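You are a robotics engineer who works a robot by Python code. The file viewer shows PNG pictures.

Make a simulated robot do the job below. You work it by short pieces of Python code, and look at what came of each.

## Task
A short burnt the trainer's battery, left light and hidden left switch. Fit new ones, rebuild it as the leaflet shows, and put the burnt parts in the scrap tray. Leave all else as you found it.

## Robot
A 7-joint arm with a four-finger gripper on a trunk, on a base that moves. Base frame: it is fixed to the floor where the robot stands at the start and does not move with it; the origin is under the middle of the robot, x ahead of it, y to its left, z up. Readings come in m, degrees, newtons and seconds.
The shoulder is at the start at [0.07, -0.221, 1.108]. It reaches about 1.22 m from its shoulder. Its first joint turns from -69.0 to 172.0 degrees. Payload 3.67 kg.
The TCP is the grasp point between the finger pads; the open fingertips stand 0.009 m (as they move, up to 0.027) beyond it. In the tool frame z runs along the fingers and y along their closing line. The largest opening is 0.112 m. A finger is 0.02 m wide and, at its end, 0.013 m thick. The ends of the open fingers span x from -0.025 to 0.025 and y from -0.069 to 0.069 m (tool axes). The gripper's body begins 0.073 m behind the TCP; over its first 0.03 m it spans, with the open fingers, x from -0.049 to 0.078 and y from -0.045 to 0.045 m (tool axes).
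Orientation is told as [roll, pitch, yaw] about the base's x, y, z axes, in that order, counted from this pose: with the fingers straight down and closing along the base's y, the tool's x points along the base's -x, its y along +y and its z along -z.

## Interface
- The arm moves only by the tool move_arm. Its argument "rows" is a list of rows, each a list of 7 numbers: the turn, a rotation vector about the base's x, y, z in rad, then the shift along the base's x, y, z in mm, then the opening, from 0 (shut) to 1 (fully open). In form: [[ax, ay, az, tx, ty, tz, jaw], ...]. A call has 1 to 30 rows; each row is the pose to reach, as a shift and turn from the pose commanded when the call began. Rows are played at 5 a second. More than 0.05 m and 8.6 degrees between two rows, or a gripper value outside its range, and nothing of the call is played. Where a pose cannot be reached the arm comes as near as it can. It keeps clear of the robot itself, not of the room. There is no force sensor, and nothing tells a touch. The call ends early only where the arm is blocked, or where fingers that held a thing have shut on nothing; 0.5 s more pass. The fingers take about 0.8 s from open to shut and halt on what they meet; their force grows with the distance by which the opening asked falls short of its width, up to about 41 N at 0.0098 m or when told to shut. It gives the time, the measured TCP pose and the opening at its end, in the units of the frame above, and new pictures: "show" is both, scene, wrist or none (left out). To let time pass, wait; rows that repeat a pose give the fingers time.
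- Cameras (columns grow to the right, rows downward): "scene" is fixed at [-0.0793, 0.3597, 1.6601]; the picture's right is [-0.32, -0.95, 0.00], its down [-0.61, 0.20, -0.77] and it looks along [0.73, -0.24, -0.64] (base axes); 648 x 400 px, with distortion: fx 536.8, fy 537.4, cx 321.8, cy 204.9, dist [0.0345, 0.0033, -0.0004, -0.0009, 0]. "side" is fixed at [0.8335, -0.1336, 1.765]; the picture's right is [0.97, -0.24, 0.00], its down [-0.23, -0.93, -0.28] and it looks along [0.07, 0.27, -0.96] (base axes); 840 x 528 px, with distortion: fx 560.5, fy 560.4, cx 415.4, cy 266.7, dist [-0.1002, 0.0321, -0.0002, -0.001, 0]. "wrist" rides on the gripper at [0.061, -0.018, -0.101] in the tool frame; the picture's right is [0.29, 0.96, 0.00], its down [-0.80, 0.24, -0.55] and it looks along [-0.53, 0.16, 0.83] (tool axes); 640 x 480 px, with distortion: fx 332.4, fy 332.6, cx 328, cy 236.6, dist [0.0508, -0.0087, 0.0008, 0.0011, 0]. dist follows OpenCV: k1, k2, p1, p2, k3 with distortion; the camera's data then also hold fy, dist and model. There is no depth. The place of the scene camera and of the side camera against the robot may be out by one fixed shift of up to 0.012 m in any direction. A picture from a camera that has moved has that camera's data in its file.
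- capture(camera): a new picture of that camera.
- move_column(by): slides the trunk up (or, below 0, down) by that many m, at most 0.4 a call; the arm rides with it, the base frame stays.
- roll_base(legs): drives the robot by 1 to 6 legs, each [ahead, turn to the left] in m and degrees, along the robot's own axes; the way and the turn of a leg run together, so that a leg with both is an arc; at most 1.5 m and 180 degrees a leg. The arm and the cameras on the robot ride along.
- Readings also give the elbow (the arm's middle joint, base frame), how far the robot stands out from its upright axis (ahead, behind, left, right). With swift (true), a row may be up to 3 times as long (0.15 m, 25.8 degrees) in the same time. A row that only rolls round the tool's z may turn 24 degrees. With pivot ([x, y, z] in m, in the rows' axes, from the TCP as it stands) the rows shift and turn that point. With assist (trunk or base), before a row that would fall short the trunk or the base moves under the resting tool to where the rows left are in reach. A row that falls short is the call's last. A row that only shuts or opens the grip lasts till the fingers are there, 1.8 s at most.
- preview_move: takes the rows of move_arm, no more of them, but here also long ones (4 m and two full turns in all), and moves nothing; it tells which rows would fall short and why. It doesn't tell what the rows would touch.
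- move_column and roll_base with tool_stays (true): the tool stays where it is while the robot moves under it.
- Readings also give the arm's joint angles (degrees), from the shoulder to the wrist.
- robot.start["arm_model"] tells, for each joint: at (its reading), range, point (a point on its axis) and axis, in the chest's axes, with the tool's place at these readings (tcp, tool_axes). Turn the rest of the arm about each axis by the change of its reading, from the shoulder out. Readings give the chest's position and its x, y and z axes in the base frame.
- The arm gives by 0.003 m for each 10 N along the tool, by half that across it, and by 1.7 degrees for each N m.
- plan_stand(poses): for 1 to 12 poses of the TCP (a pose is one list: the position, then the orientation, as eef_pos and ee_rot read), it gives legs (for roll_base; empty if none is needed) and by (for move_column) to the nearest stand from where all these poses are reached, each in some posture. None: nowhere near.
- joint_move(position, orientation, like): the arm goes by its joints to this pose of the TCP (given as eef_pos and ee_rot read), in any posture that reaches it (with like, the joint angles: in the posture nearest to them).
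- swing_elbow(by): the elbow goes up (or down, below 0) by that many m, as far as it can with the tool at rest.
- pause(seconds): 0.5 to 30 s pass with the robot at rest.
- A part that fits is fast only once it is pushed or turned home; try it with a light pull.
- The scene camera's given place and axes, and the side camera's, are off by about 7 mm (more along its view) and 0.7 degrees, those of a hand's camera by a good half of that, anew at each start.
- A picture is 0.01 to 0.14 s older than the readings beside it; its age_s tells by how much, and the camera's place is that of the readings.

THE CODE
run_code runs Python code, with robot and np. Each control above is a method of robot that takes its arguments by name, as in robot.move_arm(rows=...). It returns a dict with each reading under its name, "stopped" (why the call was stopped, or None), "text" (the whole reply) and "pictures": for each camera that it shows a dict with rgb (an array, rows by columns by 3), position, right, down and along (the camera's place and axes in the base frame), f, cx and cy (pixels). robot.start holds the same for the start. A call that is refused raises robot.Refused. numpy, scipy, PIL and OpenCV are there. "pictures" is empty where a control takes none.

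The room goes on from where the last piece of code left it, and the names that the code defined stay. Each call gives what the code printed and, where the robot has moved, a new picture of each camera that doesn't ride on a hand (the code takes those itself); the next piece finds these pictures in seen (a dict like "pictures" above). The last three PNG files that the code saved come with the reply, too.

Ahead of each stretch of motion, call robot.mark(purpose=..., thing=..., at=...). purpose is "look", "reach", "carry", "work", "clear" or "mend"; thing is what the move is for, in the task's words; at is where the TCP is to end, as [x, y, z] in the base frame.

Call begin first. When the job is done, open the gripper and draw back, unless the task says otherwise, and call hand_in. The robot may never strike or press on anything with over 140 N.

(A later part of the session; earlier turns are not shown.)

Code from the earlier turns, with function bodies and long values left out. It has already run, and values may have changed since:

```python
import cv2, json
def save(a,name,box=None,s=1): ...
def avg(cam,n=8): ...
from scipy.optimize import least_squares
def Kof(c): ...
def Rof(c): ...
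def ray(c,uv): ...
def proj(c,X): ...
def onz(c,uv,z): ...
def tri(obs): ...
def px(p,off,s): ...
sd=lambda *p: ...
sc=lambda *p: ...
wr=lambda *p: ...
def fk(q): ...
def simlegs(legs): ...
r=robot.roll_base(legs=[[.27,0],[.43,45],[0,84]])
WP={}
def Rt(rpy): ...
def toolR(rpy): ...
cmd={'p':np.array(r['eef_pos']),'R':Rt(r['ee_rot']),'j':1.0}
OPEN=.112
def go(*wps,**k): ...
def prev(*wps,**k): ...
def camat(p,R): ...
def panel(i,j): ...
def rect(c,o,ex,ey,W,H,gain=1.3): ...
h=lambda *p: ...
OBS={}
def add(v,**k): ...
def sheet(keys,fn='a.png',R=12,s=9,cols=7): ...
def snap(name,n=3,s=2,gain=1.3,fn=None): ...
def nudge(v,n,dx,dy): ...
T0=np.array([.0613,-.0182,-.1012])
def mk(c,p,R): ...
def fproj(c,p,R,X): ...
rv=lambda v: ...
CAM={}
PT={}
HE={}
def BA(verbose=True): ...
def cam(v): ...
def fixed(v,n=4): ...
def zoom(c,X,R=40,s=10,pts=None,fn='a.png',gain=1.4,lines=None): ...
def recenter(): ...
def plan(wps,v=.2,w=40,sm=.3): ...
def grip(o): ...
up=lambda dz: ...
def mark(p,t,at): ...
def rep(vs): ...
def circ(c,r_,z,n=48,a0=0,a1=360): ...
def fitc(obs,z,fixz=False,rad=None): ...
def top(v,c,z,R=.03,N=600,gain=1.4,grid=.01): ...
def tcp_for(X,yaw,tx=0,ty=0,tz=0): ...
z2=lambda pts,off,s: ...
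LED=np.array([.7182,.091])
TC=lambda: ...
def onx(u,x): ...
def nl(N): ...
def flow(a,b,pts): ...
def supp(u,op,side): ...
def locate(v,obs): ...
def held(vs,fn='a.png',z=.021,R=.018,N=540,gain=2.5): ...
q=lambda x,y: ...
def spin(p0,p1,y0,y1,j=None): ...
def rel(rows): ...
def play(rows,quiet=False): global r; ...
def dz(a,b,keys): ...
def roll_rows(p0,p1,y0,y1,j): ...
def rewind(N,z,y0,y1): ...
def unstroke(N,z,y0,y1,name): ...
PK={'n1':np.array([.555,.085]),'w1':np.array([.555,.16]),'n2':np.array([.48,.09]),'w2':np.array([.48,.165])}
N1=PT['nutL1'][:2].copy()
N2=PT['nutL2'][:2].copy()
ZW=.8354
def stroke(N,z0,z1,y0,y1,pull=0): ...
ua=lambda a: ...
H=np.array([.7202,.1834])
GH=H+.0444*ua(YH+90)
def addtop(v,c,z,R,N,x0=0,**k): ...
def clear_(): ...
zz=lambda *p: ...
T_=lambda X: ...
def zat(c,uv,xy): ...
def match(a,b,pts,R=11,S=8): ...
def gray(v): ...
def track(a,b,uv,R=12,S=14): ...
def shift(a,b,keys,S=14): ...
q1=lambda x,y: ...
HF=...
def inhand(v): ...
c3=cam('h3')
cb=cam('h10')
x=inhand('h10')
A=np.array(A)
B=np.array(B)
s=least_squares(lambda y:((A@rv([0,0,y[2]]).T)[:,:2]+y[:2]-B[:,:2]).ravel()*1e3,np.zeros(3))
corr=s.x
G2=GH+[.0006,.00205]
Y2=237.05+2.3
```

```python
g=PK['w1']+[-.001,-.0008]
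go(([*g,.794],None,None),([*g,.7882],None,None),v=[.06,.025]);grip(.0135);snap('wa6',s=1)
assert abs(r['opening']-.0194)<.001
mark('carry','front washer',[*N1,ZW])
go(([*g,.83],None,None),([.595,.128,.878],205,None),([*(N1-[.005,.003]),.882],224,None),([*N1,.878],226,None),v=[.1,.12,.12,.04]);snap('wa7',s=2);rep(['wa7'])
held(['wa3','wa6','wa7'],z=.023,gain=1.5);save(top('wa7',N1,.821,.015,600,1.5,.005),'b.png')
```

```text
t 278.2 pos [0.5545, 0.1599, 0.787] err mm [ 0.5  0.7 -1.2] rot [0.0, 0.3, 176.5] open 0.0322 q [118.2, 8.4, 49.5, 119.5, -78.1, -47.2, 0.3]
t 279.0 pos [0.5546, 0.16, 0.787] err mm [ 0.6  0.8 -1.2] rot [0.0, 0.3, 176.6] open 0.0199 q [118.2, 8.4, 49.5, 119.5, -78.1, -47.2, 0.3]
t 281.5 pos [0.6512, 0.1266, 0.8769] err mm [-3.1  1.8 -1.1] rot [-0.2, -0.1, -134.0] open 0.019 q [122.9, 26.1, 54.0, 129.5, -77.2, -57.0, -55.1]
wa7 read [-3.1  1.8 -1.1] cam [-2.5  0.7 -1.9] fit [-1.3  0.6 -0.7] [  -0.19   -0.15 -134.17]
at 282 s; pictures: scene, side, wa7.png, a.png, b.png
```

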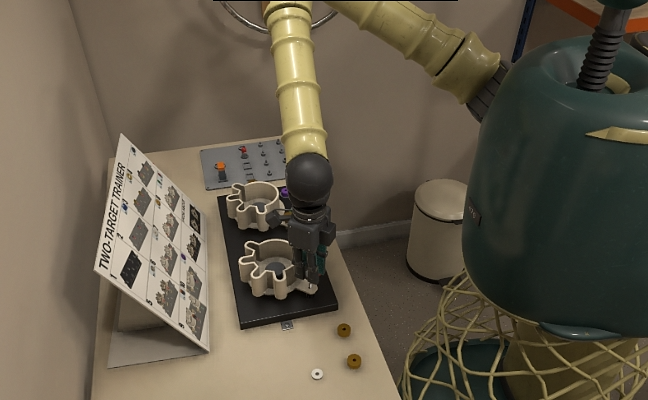

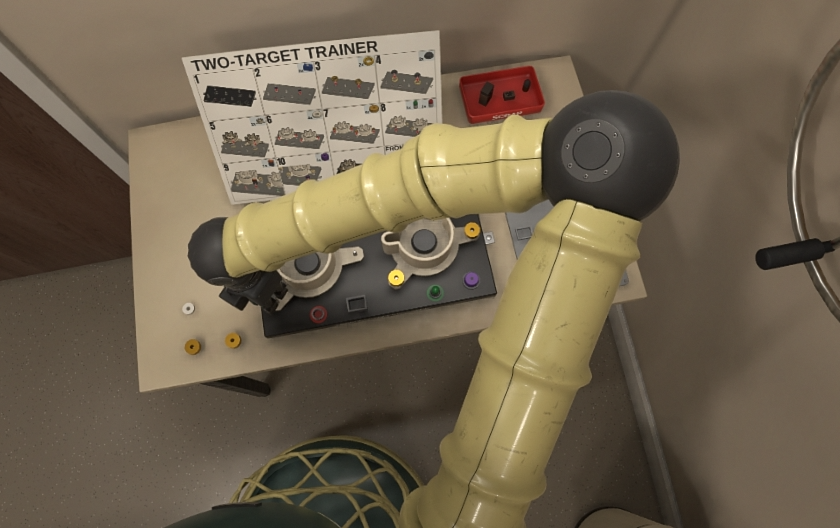

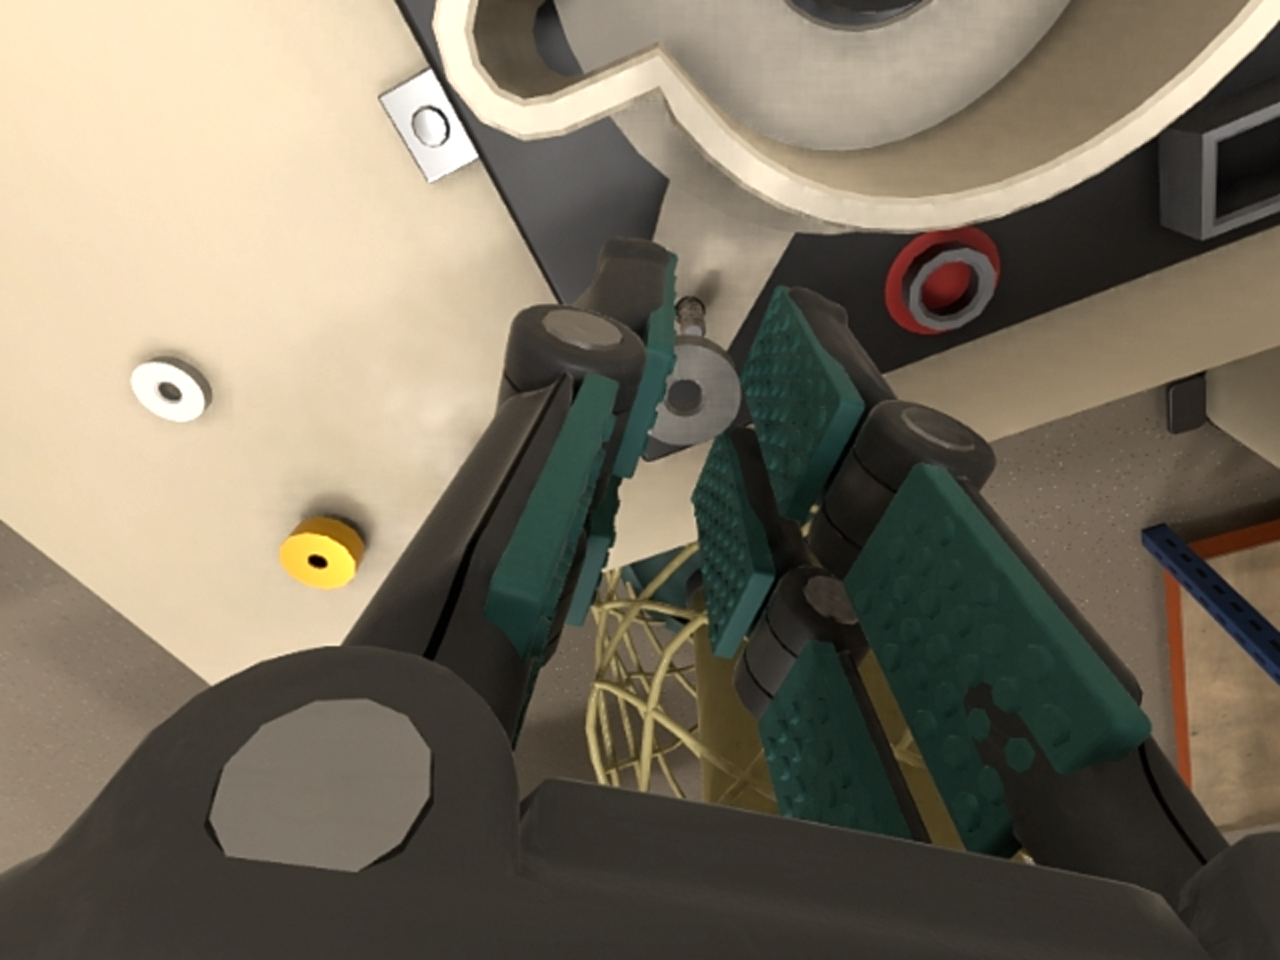

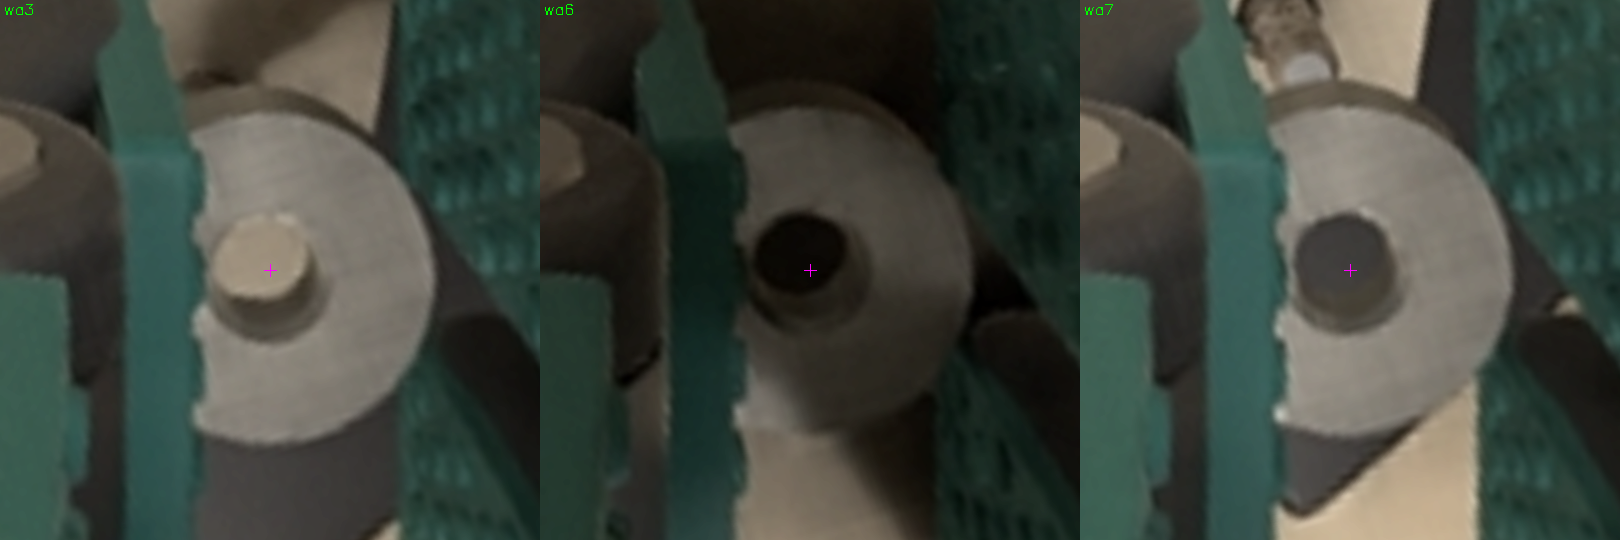

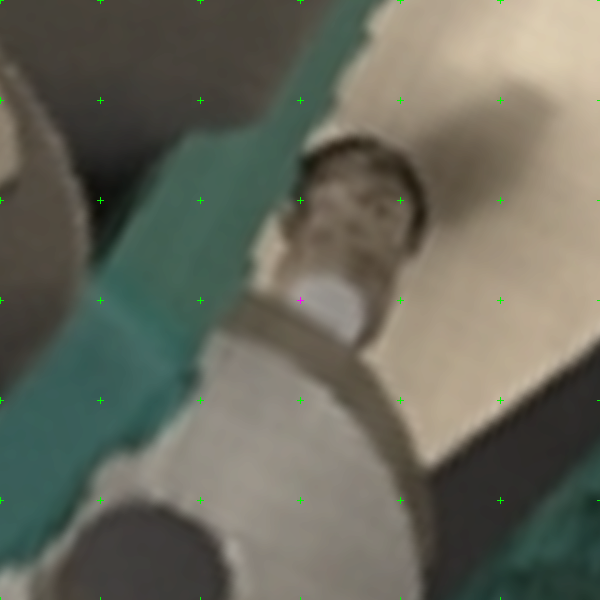

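```python
def loc(b,a,keys,R=7,S=6,quiet=False):
    CAM.pop(b,None);cb=cam(b);ca=cam(a);X=[];U=[];s=.00025;scs=[]
    for k in keys:
        P=PT[k] if isinstance(k,str) else np.array(k,float)
        A=rect(ca,P+[-R*.001,R*.001,0],np.array([s,0,0]),np.array([0,-s,0]),8*R+1,8*R+1,1.);B=rect(cb,P+[-(R+S)*.001,(R+S)*.001,0],np.array([s,0,0]),np.array([0,-s,0]),8*(R+S)+1,8*(R+S)+1,1.)
        _,sc_,_,l=cv2.minMaxLoc(cv2.matchTemplate(B,A,cv2.TM_CCOEFF_NORMED));scs.append(round(sc_,2))
        if sc_>.8: X.append(P);U.append(proj(cb,P+[(l[0]-4*S)*s,(4*S-l[1])*s,0])[0])
    X=np.array(X);U=np.array(U);c=WP[b];pr=(c['position']-cb['M']@T0+c['pos'])/2
    def f(x):
        M=rv(x[3:])@cb['M'];p=pr+x[:3];return np.r_[(fproj(cb,p+M@HE['T'],M@HE['RC'],X)-U).ravel()/.35,x[:3]/.0012,x[3:]/.0015]
    o=least_squares(f,np.zeros(6),x_scale=1e-3,loss='soft_l1');M=rv(o.x[3:])@cb['M'];p=pr+o.x[:3];CAM[b]=mk(cb,p+M@HE['T'],M@HE['RC']);CAM[b].update(p=p,M=M)
    if not quiet: print(b,'tcp',p,'minus cmd',((p-c.get('cmd',p))*1e3).round(1),'scores',scs,'res',(o.fun[:-6]*.35).round(1))
    return p,M
KA=['kB','kF',[*LED,.791],'hFL','hBL']
def miss(v,N,t=(0,0,.027)):
    c=cam(v);e=N-(c['p']+c['M']@np.array(t))[:2];print('   target minus part, mm',(e*1e3).round(2));return e
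ST1=onz(cam('wa1'),OBS[('wa1','st1')]+[.4,-.3],.821)[:2];print(ST1,N1)
loc('wa7','wa1',KA);e=miss('wa7',ST1)
go(([*(cmd['p'][:2]+.7*e),.853],None,None),v=.05);snap('wa8',s=1);loc('wa8','wa1',KA);e=miss('wa8',ST1)
```

```text
[0.654  0.1249] [0.6543 0.1248]
wa7 tcp [0.6516 0.1262 0.8765] minus cmd [-2.7  1.4 -1.5] scores [0.93, 0.94, 0.99, 0.94, 0.91] res [-0.1  0.1  0.2  0.1 -0.6  0.2 -0.2 -0.4 19.4 -0. ]
   target minus part, mm [ 2.49 -1.3 ]
t 283.0 pos [0.6555, 0.1244, 0.8526] err mm [-0.5  0.5 -0.4] rot [-0.1, -0.1, -134.1] open 0.019 q [121.4, 25.6, 52.2, 129.7, -80.1, -55.4, -53.5]
wa8 tcp [0.6567 0.1239 0.8553] minus cmd [0.7 0.  2.3] scores [0.91, 0.92, 0.99, 0.77, 0.9] res [ 0.7  0.7 -0.3 -0.3 -6.2  0.7  0.3 -5.6]
   target minus part, mm [-2.7   0.93]
at 283 s; pictures: scene, side, wa8.png
```

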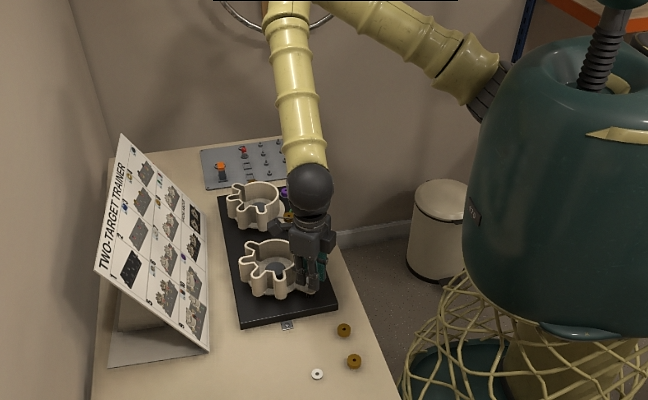

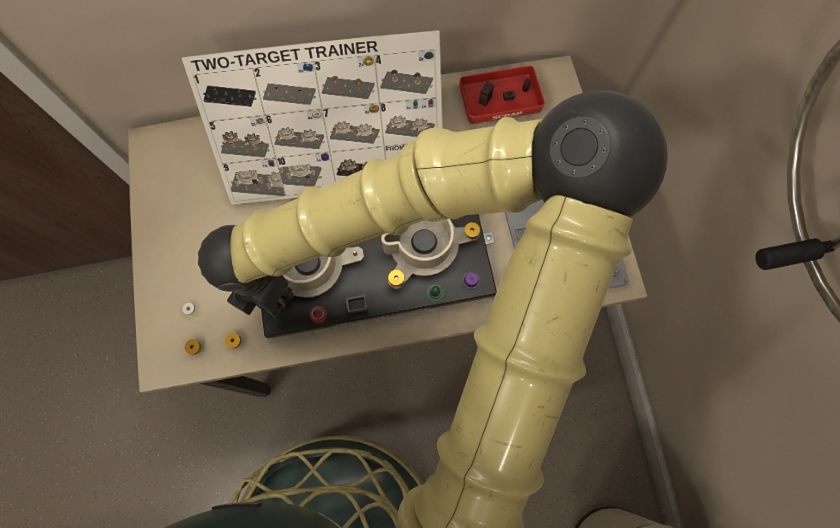

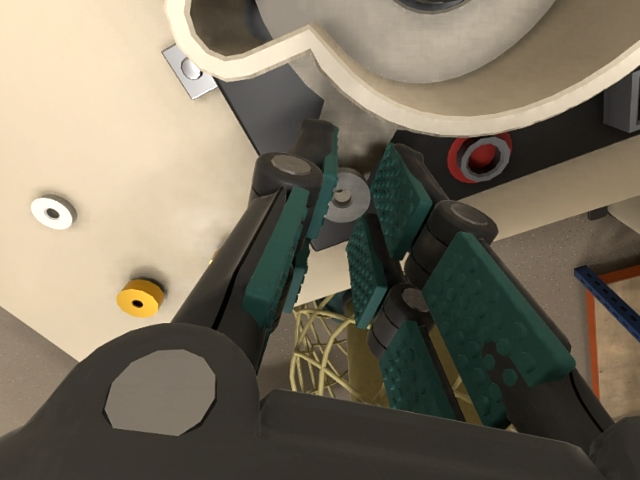

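```python
loc('wa7','wa1',KA[:4]);PT['pw2']=onz(cam('wa7'),h(170,391),.7655);PT['pn2b']=onz(cam('wa7'),h(318,561),.7745)
loc('wa8','wa7',KA[:3]+['pw2','pn2b']);e=miss('wa8',ST1);save(top('wa8',ST1,.821,.015,600,1.5,.005),'b.png')
```

```text
wa7 tcp [0.6515 0.1262 0.8763] minus cmd [-2.8  1.4 -1.7] scores [0.93, 0.94, 0.99, 0.94] res [-0.1  0.1  0.2  0.1 -0.3  0.2  0.1 -0.4]
wa8 tcp [0.6549 0.1236 0.8524] minus cmd [-1.1 -0.3 -0.6] scores [0.78, 0.86, 0.98, 0.99, 1.0] res [-0.2 -0.2  0.   0.   0.2  0.2  0.1  0. ]
   target minus part, mm [-0.94  1.25]
at 283 s; pictures: b.png
```

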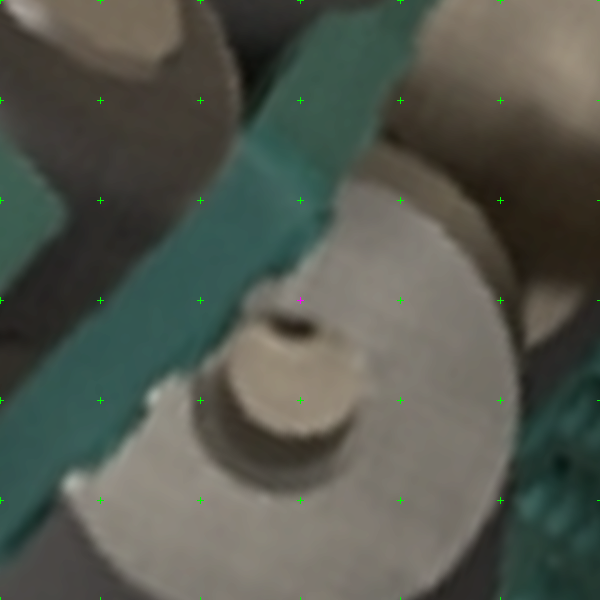

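```python
C1=cmd['p'][:2]+e
go(([*C1,.851],None,None),([*C1,ZW],None,None),v=[.01,.022]);snap('wa9',s=1);rep(['wa9']);held(['wa2','wa9'],z=.023,gain=1.5)
assert r['eef_pos'][2]<ZW+.003
mark('clear','front washer',[*N1,.88]);grip(.031)
mark('reach','right washer',[*PK['w2'],.788])
go(([*C1,.868],None,None),v=.08);snap('wa10',s=1)
go(([.60,.12,.875],205,None),([*PK['w2'],.85],176.4,None),([*PK['w2'],.812],None,None),v=[.12,.16,.1]);snap('wb5',s=1)
save(np.hstack([top('wa10',N1,.8122,.02,500,1.3,.005),top('wb5',PK['w2'],.7655,.02,500,1.,.005)]),'b.png')
```

```text
t 284.5 pos [0.655, 0.126, 0.8352] err mm [-0.1  0.8 -0.2] rot [-0.2, -0.1, -134.1] open 0.019 q [119.9, 25.0, 51.3, 129.4, -82.2, -54.5, -52.6]
wa9 read [-0.1  0.8 -0.2] cam [ 0.7 -1.7  2.2] fit [ 0.1 -0.2  0.4] [  -0.07   -0.16 -134.17]
t 285.1 pos [0.6558, 0.1253, 0.8352] err mm [ 0.7  0.1 -0.2] rot [0.4, 0.0, -134.2] open 0.0307 q [119.9, 24.7, 51.3, 129.2, -81.9, -54.8, -52.6]
t 286.3 pos [0.6536, 0.1257, 0.8682] err mm [-1.5  0.5  0.2] rot [0.3, 0.1, -134.3] open 0.0307 q [122.5, 25.9, 53.4, 129.4, -78.0, -56.9, -54.8]
t 289.0 pos [0.4797, 0.1656, 0.8115] err mm [-0.3  0.6 -0.5] rot [0.0, -0.1, 176.2] open 0.0307 q [118.5, 2.3, 54.2, 114.6, -72.6, -49.2, 0.8]
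at 289 s; pictures: scene, side, wa10.png, wb5.png, b.png
```

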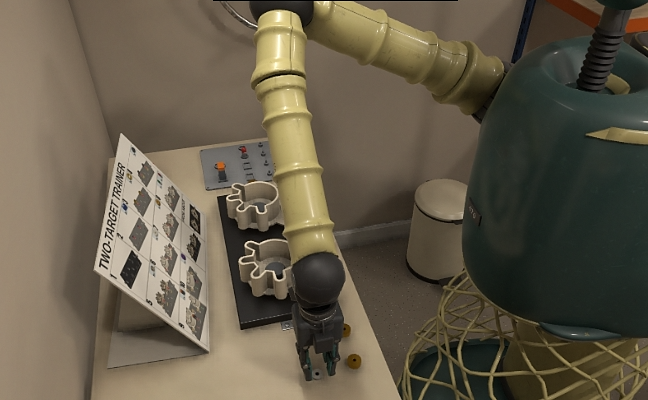

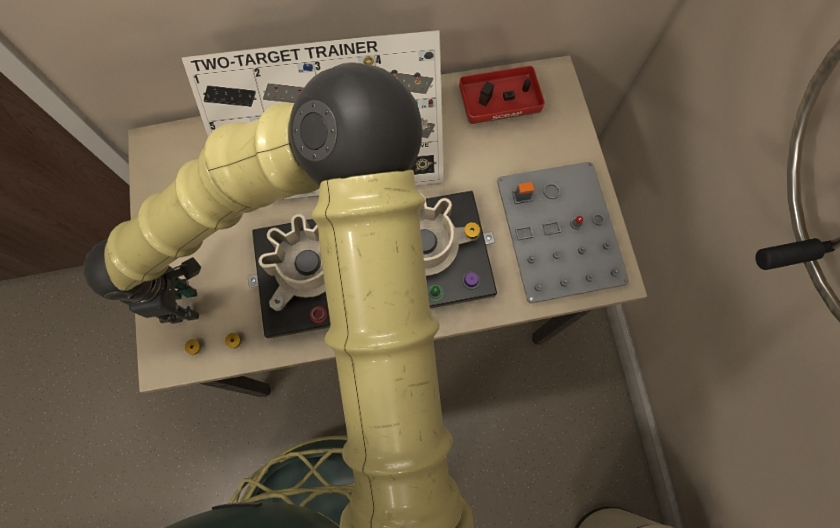

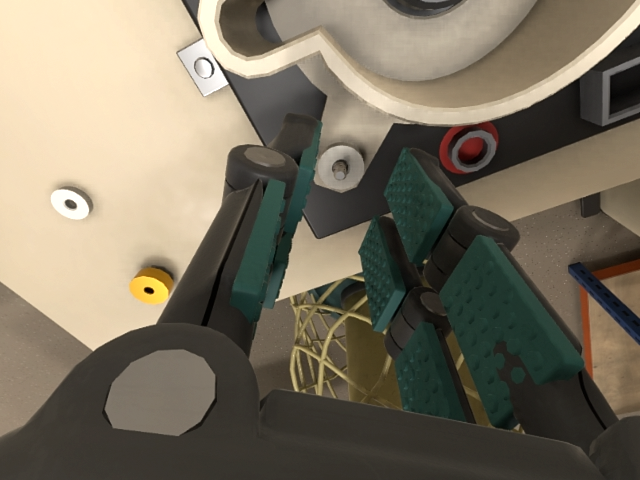

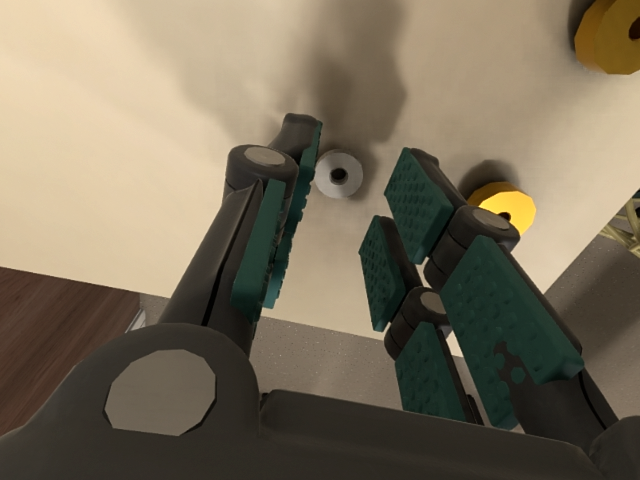

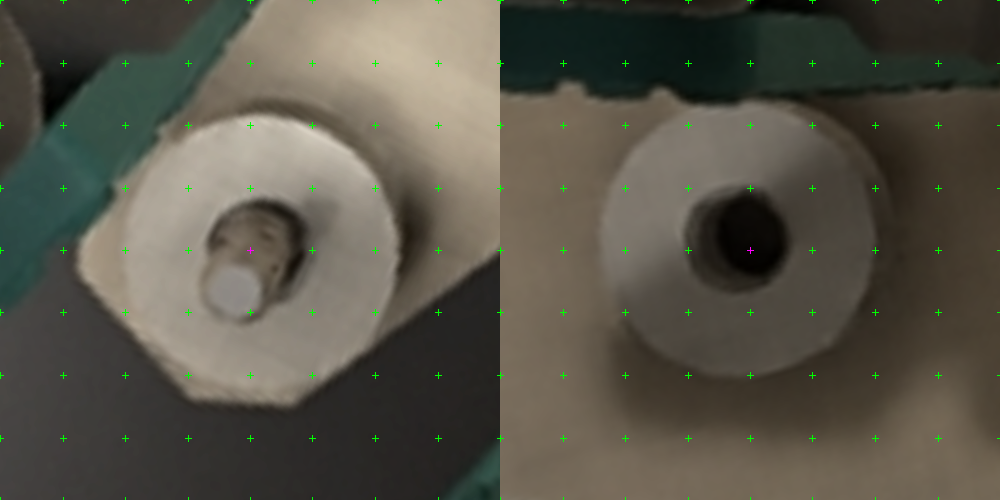

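```python
import inspect
print(list(WP.keys()))
snap('wc0',s=2,gain=1.4)
```

```text
['w1', 'leaf', 'b1', 'b2', 'w0', 'b3', 'b4', 't1', 't2', 't3', 'l1', 'l2', 'l3', 'l4', 't4', 'n1', 'n2', 'n3', 'n4', 'n5', 'n6', 'n7', 'n8', 'n9', 'n10', 'n11', 'n12', 'n13', 'n14', 'n15', 'n16', 'wa1', 'wa2', 'wa3', 'wa4', 'm1', 'm2', 'm3', 'm4', 'm5', 'm6', 'm7', 'm8', 'wb1', 'wb2', 'wb3', 'wb4', 'h1', 'h2', 'h3', 'h4', 'h5', 'h6', 'h7', 'u1', 'u2', 'u3', 'u4', 'g1', 'g2', 'g3', 'g4', 's1', 's2', 's3', 's4', 's5', 'p0', 'p1', 'p2', 'p3', 'p4', 'p5', 'q1', 'q2', 'q3', 'q4', 'q5', 'g5', 'g6', 'g7', 'g8', 'u5', 'u6', 'u7', 'u8', 'h8', 'h9', 'h10', 'h11', 'h12', 'h13', 'wa5', 'wa6', 'wa7', 'wa8', 'wa9', 'wa10', 'wb5']
at 289 s; pictures: wc0.png
```

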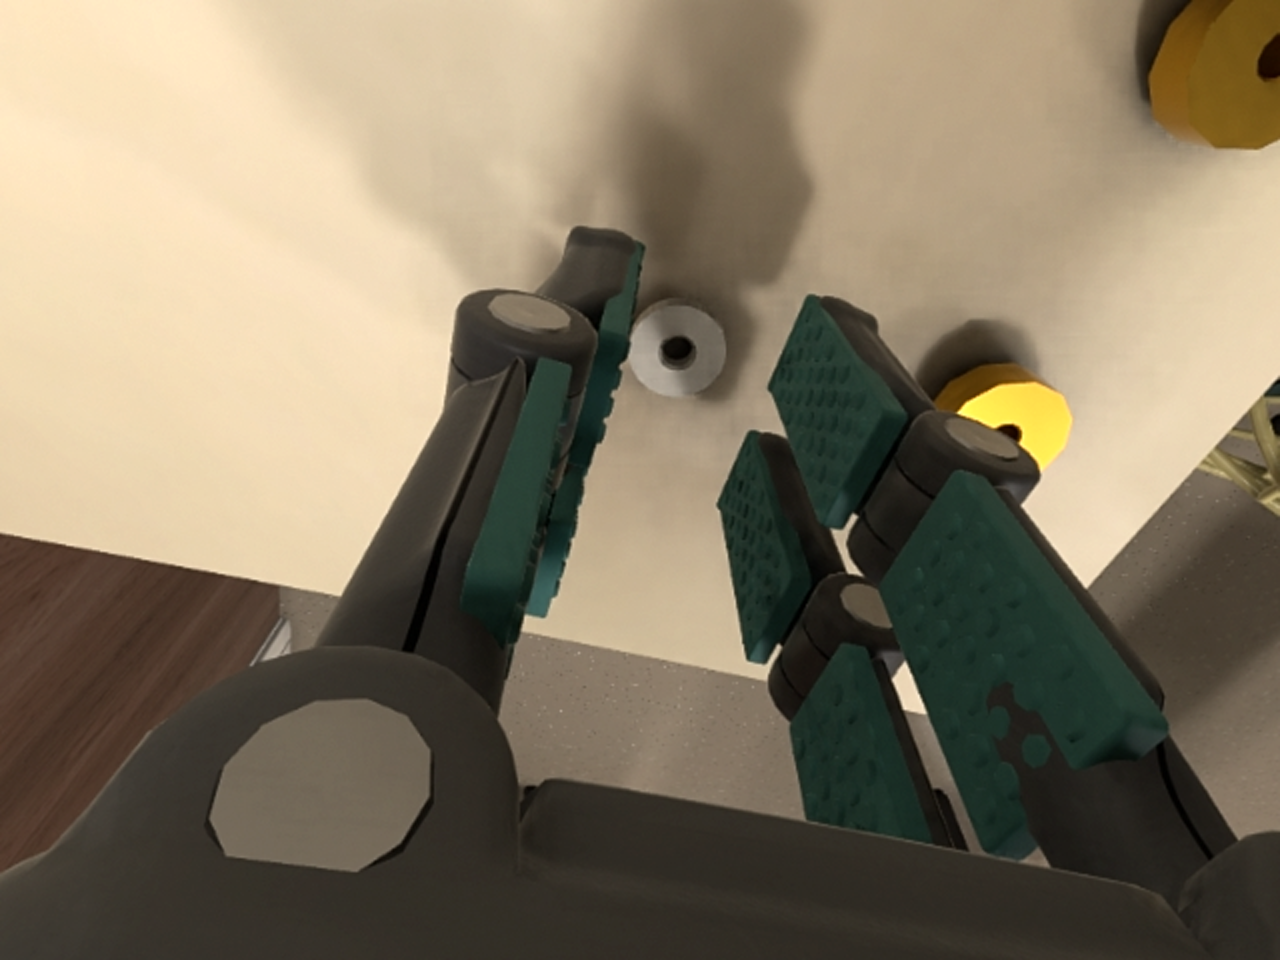

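```python
c=cam('wc0');print(onz(c,h(678,350),.7655),c['p'])
P=PK['w2']+[-.001,.001]
mark('reach','right washer',[*P,.7882])
go(([*P,.794],None,None),([*P,.7882],None,None),v=[.08,.04])
grip(.0135)
snap('wc1')
held(['wa6','wb3','wc1'],z=.0225,R=.018,gain=2.)
```

```text
[0.4796 0.1658 0.7655] [0.4798 0.1649 0.8117]
t 290.0 pos [0.4786, 0.1676, 0.7879] err mm [-0.4  1.6 -0.3] rot [0.1, -0.1, 176.2] open 0.0307 q [116.7, 1.3, 52.9, 113.9, -74.8, -48.1, 1.9]
t 290.5 pos [0.4787, 0.1676, 0.7877] err mm [-0.3  1.6 -0.5] rot [0.1, -0.1, 176.2] open 0.0192 q [116.6, 1.4, 52.9, 113.9, -74.8, -48.1, 1.9]
at 291 s; pictures: scene, side, wc1.png, a.png
```

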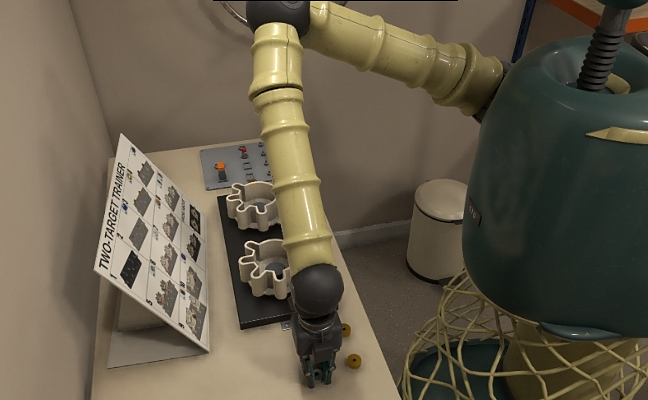

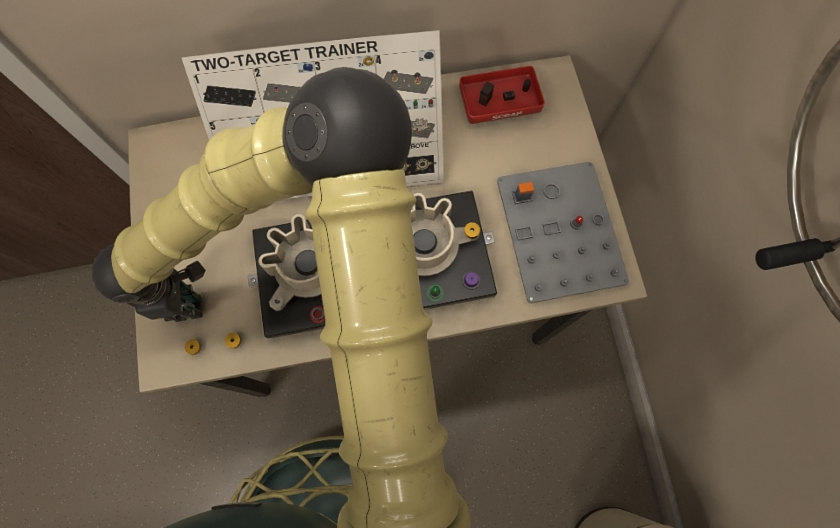

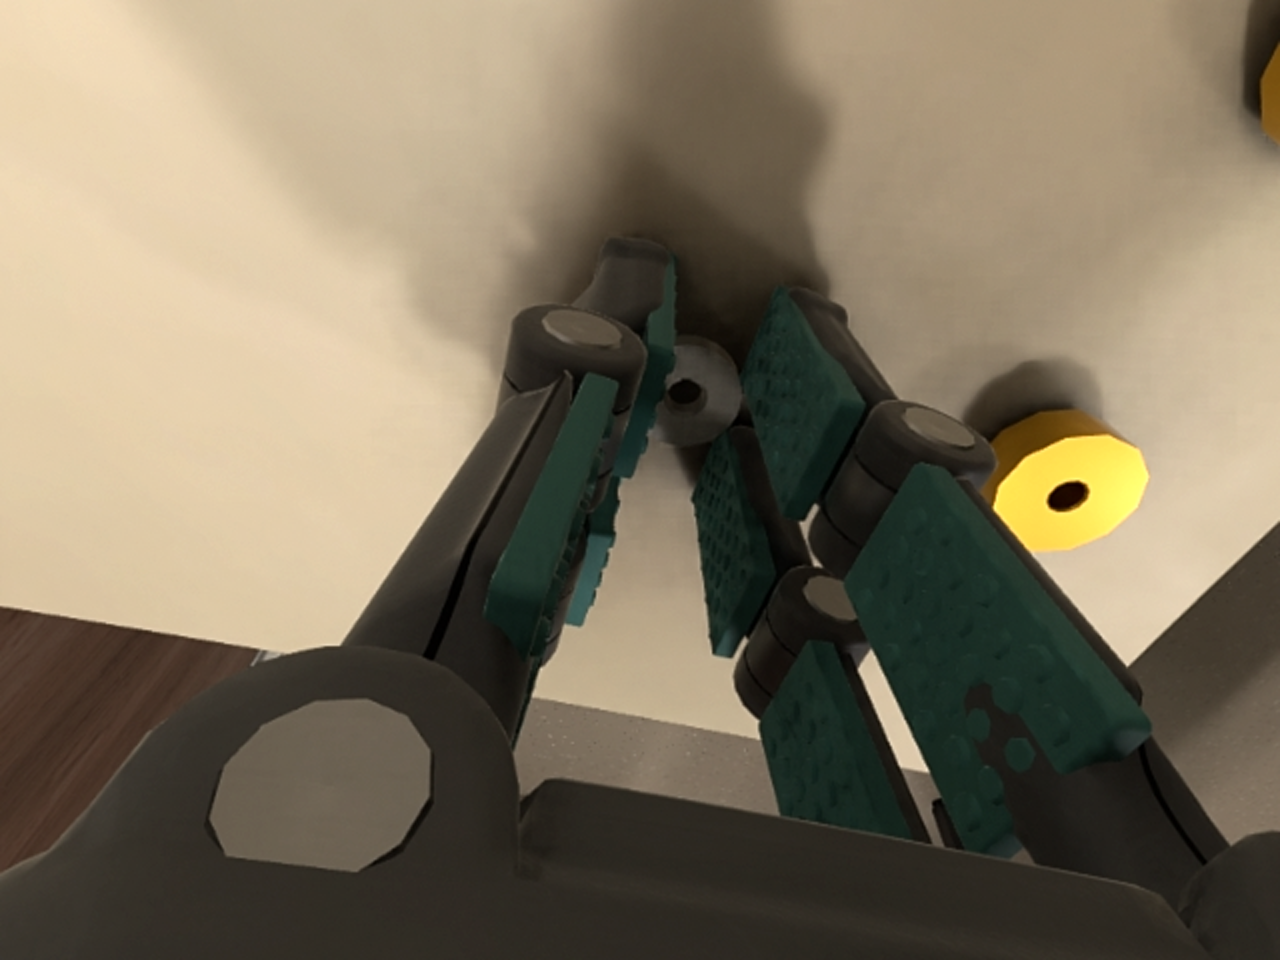

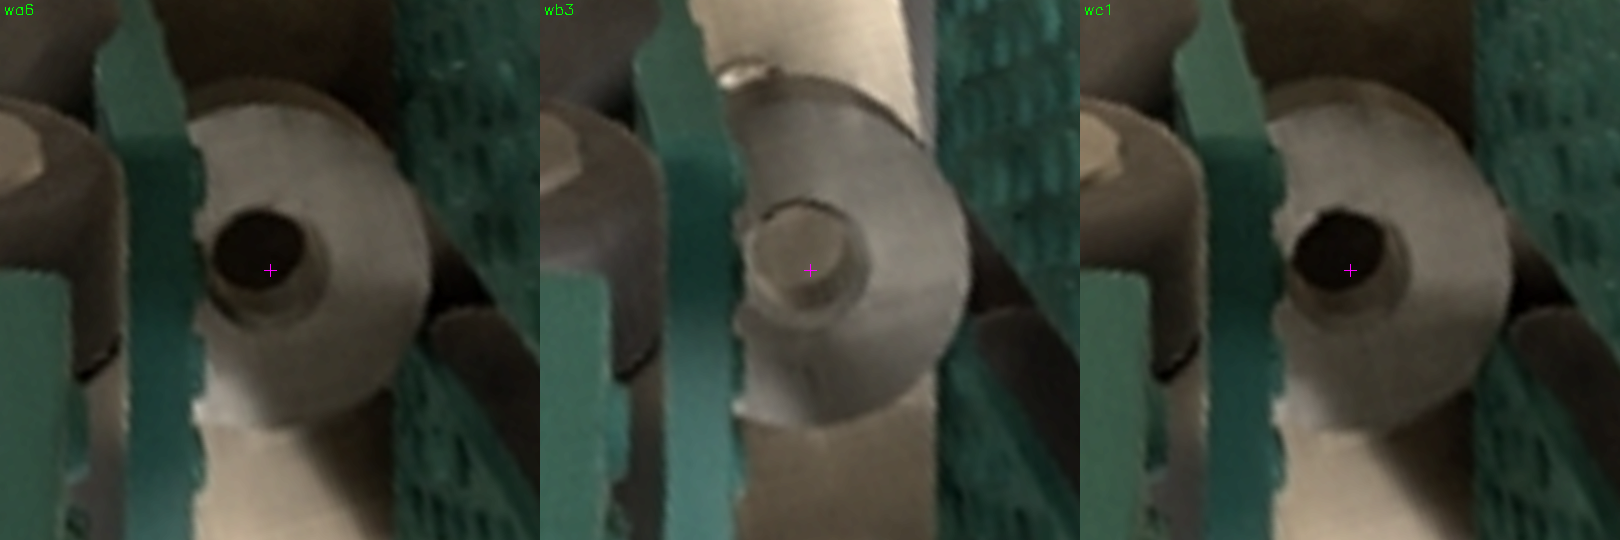

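```python
mark('carry','right washer',[*N2,ZW])
go((up(.03),None,None),([.56,.17,.905],175,None),([N2[0]-.012,N2[1],.908],172,None),([*N2,.895],172,None),([*N2,.878],172,None),v=[.12,.22,.22,.1,.08])
snap('wc2')
print(WP['wb1']['cmd'],WP['wb2']['cmd'],WP['wb3']['cmd'])
loc('wc2','wb1',['nutR1','hBR','g31','g32','hBL','hFR'])
save(np.hstack([top('wb1',N2,.821,R=.02),top('wc2',N2,.821,R=.02)]),'b.png')
```

```text
t 293.5 pos [0.8095, 0.1791, 0.8755] err mm [ 1.4  0.8 -2.5] rot [0.4, 0.1, 172.1] open 0.0192 q [128.3, 39.1, 42.3, 124.4, -74.9, -57.9, -23.0]
[0.808  0.1781 0.8578] [0.808  0.1785 0.8358] [0.808  0.1785 0.8578]
wc2 tcp [0.8091 0.1795 0.8768] minus cmd [ 1.   1.2 -1.2] scores [0.97, 0.99, 0.97, 0.91, 0.21, 0.94] res [-0.  -0.8  0.3  0.3 -0.   0.1  0.1  0.1 -1.4  0.1]
at 294 s; pictures: scene, side, wc2.png, b.png
```

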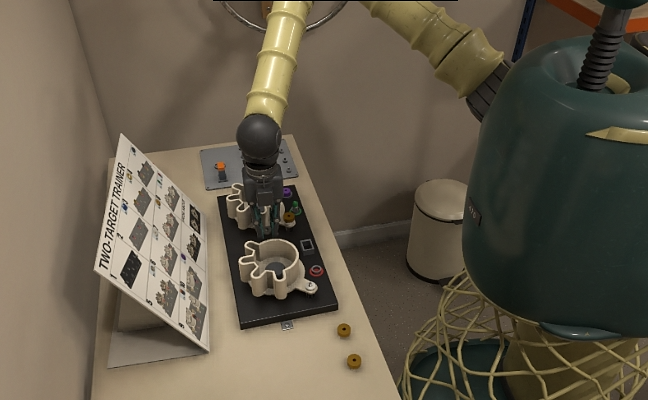

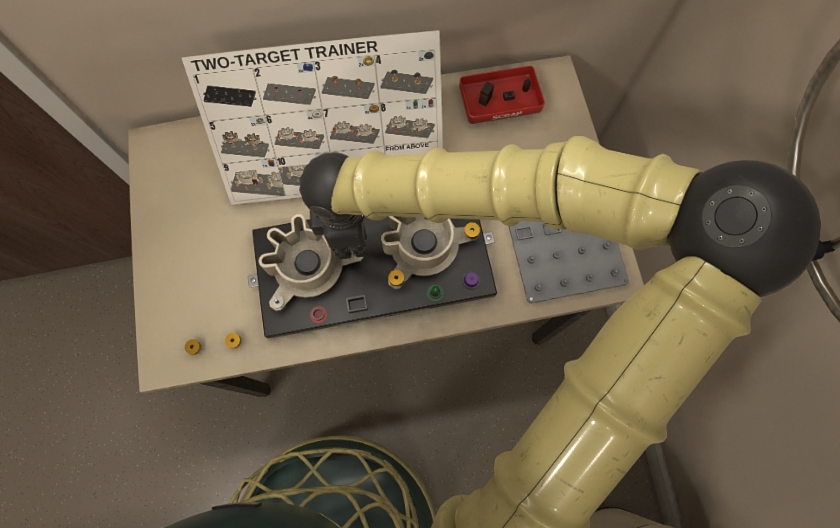

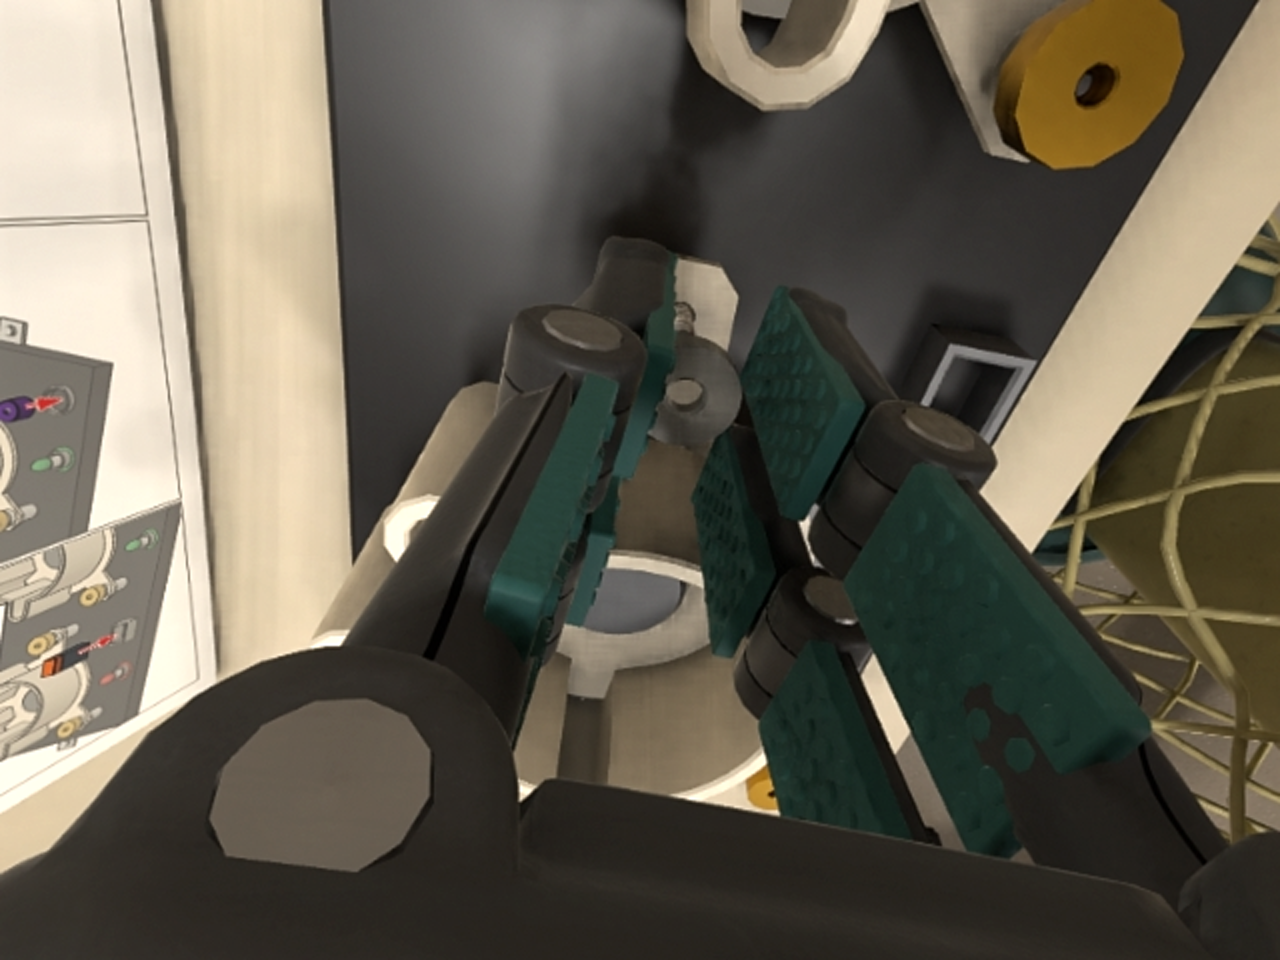

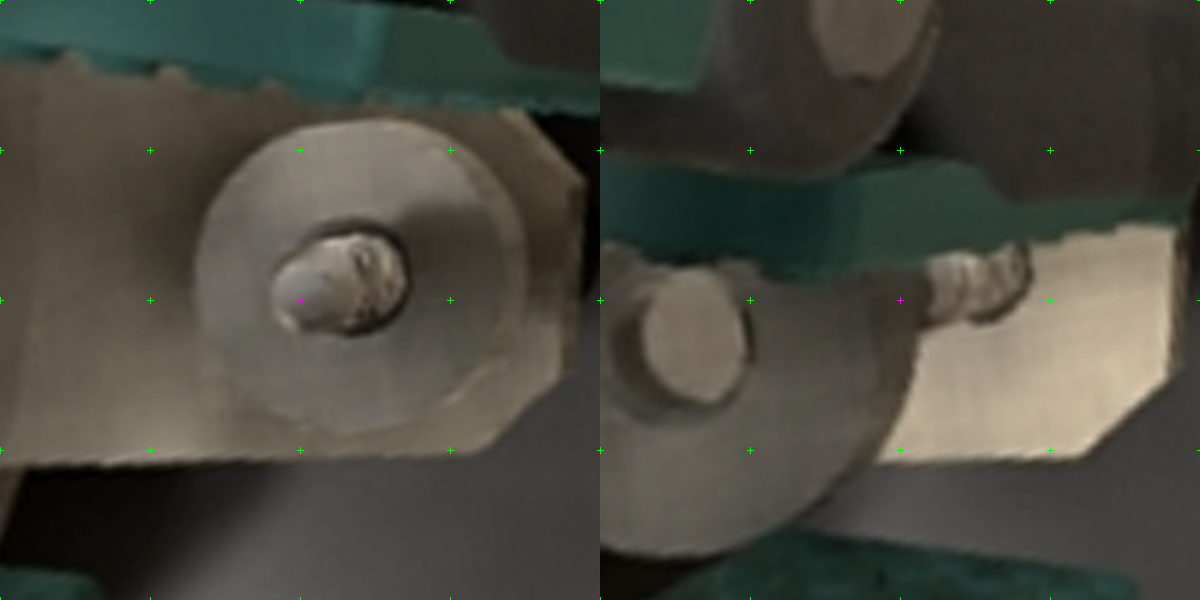

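```python
e=miss('wc2',N2)
C2=N2+e*.6
go(([*C2,.853],172,None),v=[.05])
snap('wc3')
KB=['nutR1','hBR','hFR',[.8237,.1720,.8072]]
loc('wc3','wb1',KB+['g32']);e=miss('wc3',N2)
save(np.hstack([top('wb1',N2,.8072,R=.025),top('wc3',N2,.8072,R=.025)]),'b.png')
```

```text
target minus part, mm [-0.99 -1.11]
t 295.0 pos [0.8068, 0.1764, 0.8537] err mm [-0.7 -1.3  0.7] rot [0.3, 0.0, 172.1] open 0.0192 q [126.8, 38.2, 40.9, 124.7, -77.1, -55.7, -21.5]
wc3 tcp [0.8074 0.177  0.8537] minus cmd [-0.1 -0.6  0.7] scores [0.97, 1.0, 0.99, 0.97, 0.95] res [-0.3 -0.1 -0.1 -0.1  0.3 -0.   0.6  2.6 -0.2 -0.2]
   target minus part, mm [0.72 1.38]
at 295 s; pictures: scene, side, wc3.png, b.png
```

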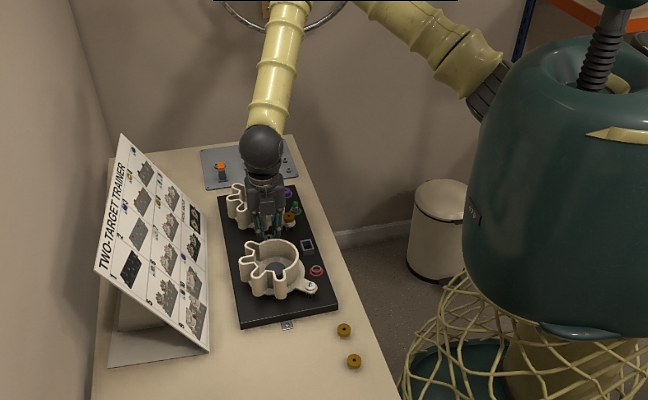

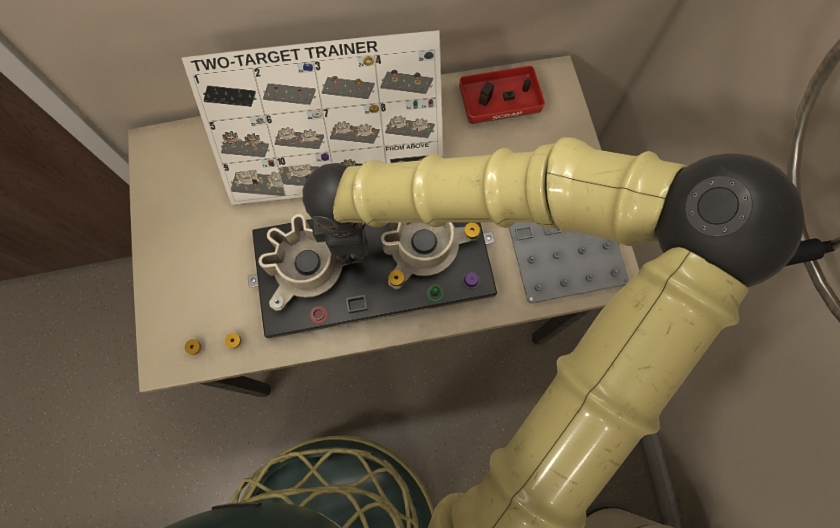

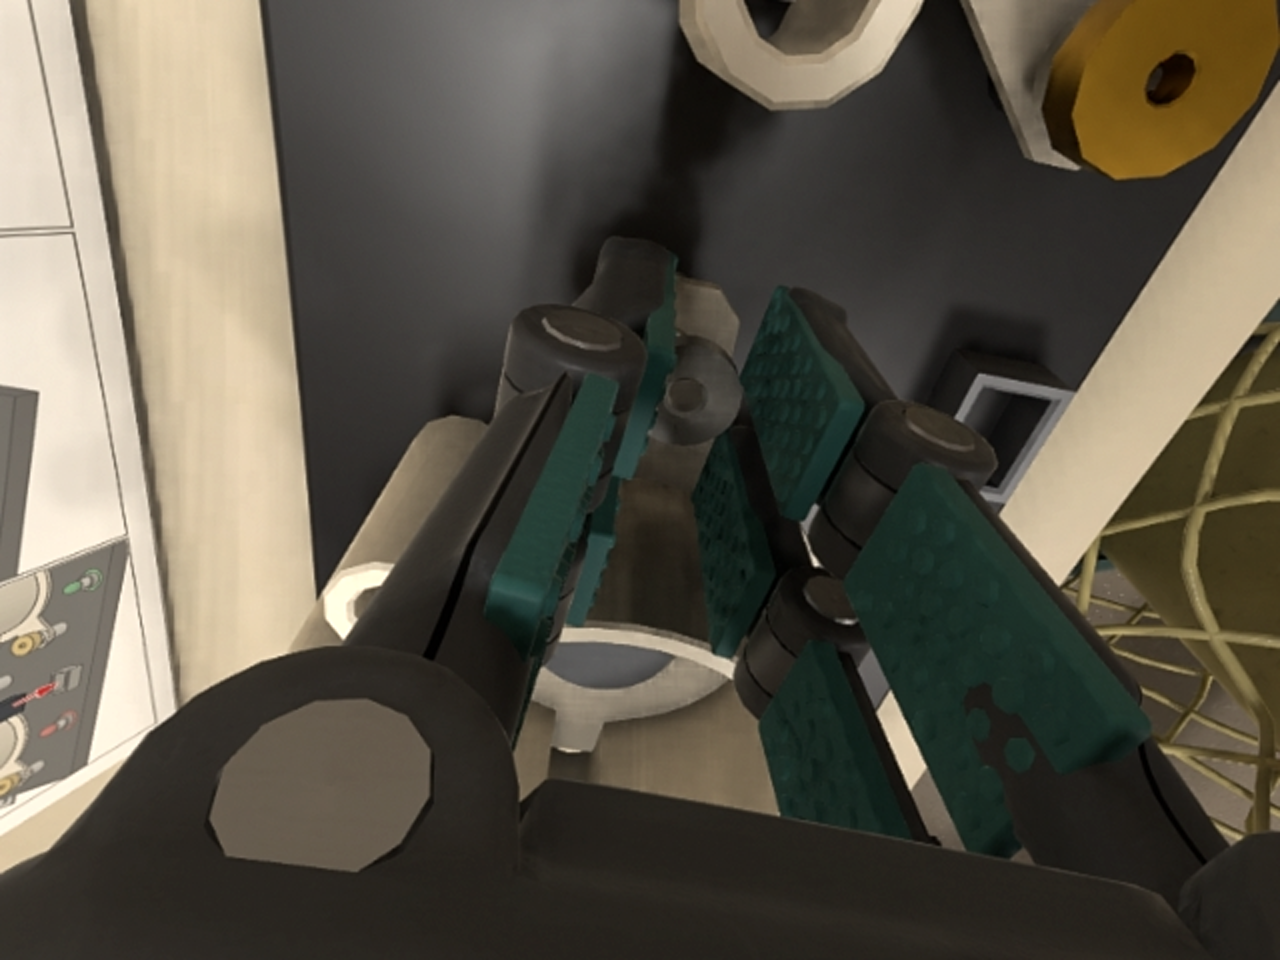

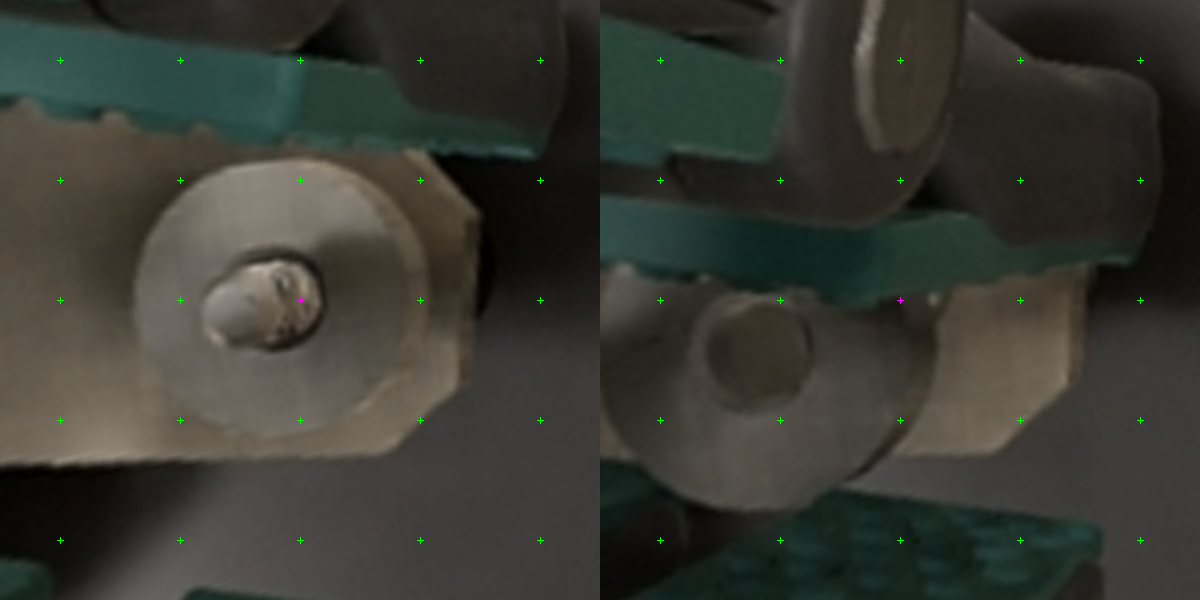

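```python
C2=C2+e*.85
go(([*C2,.8497],172,None),v=[.03])
snap('wc4');KB=['nutR1','hBR','hFR','g32']
loc('wc4','wb1',KB);e=miss('wc4',N2+[0,.0002])
if np.linalg.norm(e)<.0009:
    C2=C2+e*.5
    go(([*C2,.844],172,None),v=[.02]);snap('wc5');loc('wc5','wb1',KB);miss('wc5',N2)
    held(['wc3','wc4','wc5'],z=.0225,R=.018,gain=2.5)
```

```text
t 295.9 pos [0.8082, 0.1805, 0.8498] err mm [0.1 1.7 0.1] rot [0.4, 0.1, 172.1] open 0.0192 q [126.0, 38.3, 41.3, 124.2, -77.5, -55.8, -21.6]
wc4 tcp [0.8083 0.1801 0.8508] minus cmd [0.2 1.3 1.1] scores [0.96, 0.99, 0.99, 0.97] res [-0.1  0.  -0.2 -0.4  0.6  0.2 -0.   0. ]
   target minus part, mm [-0.17 -1.38]
at 296 s; pictures: scene, side, wc4.png
```

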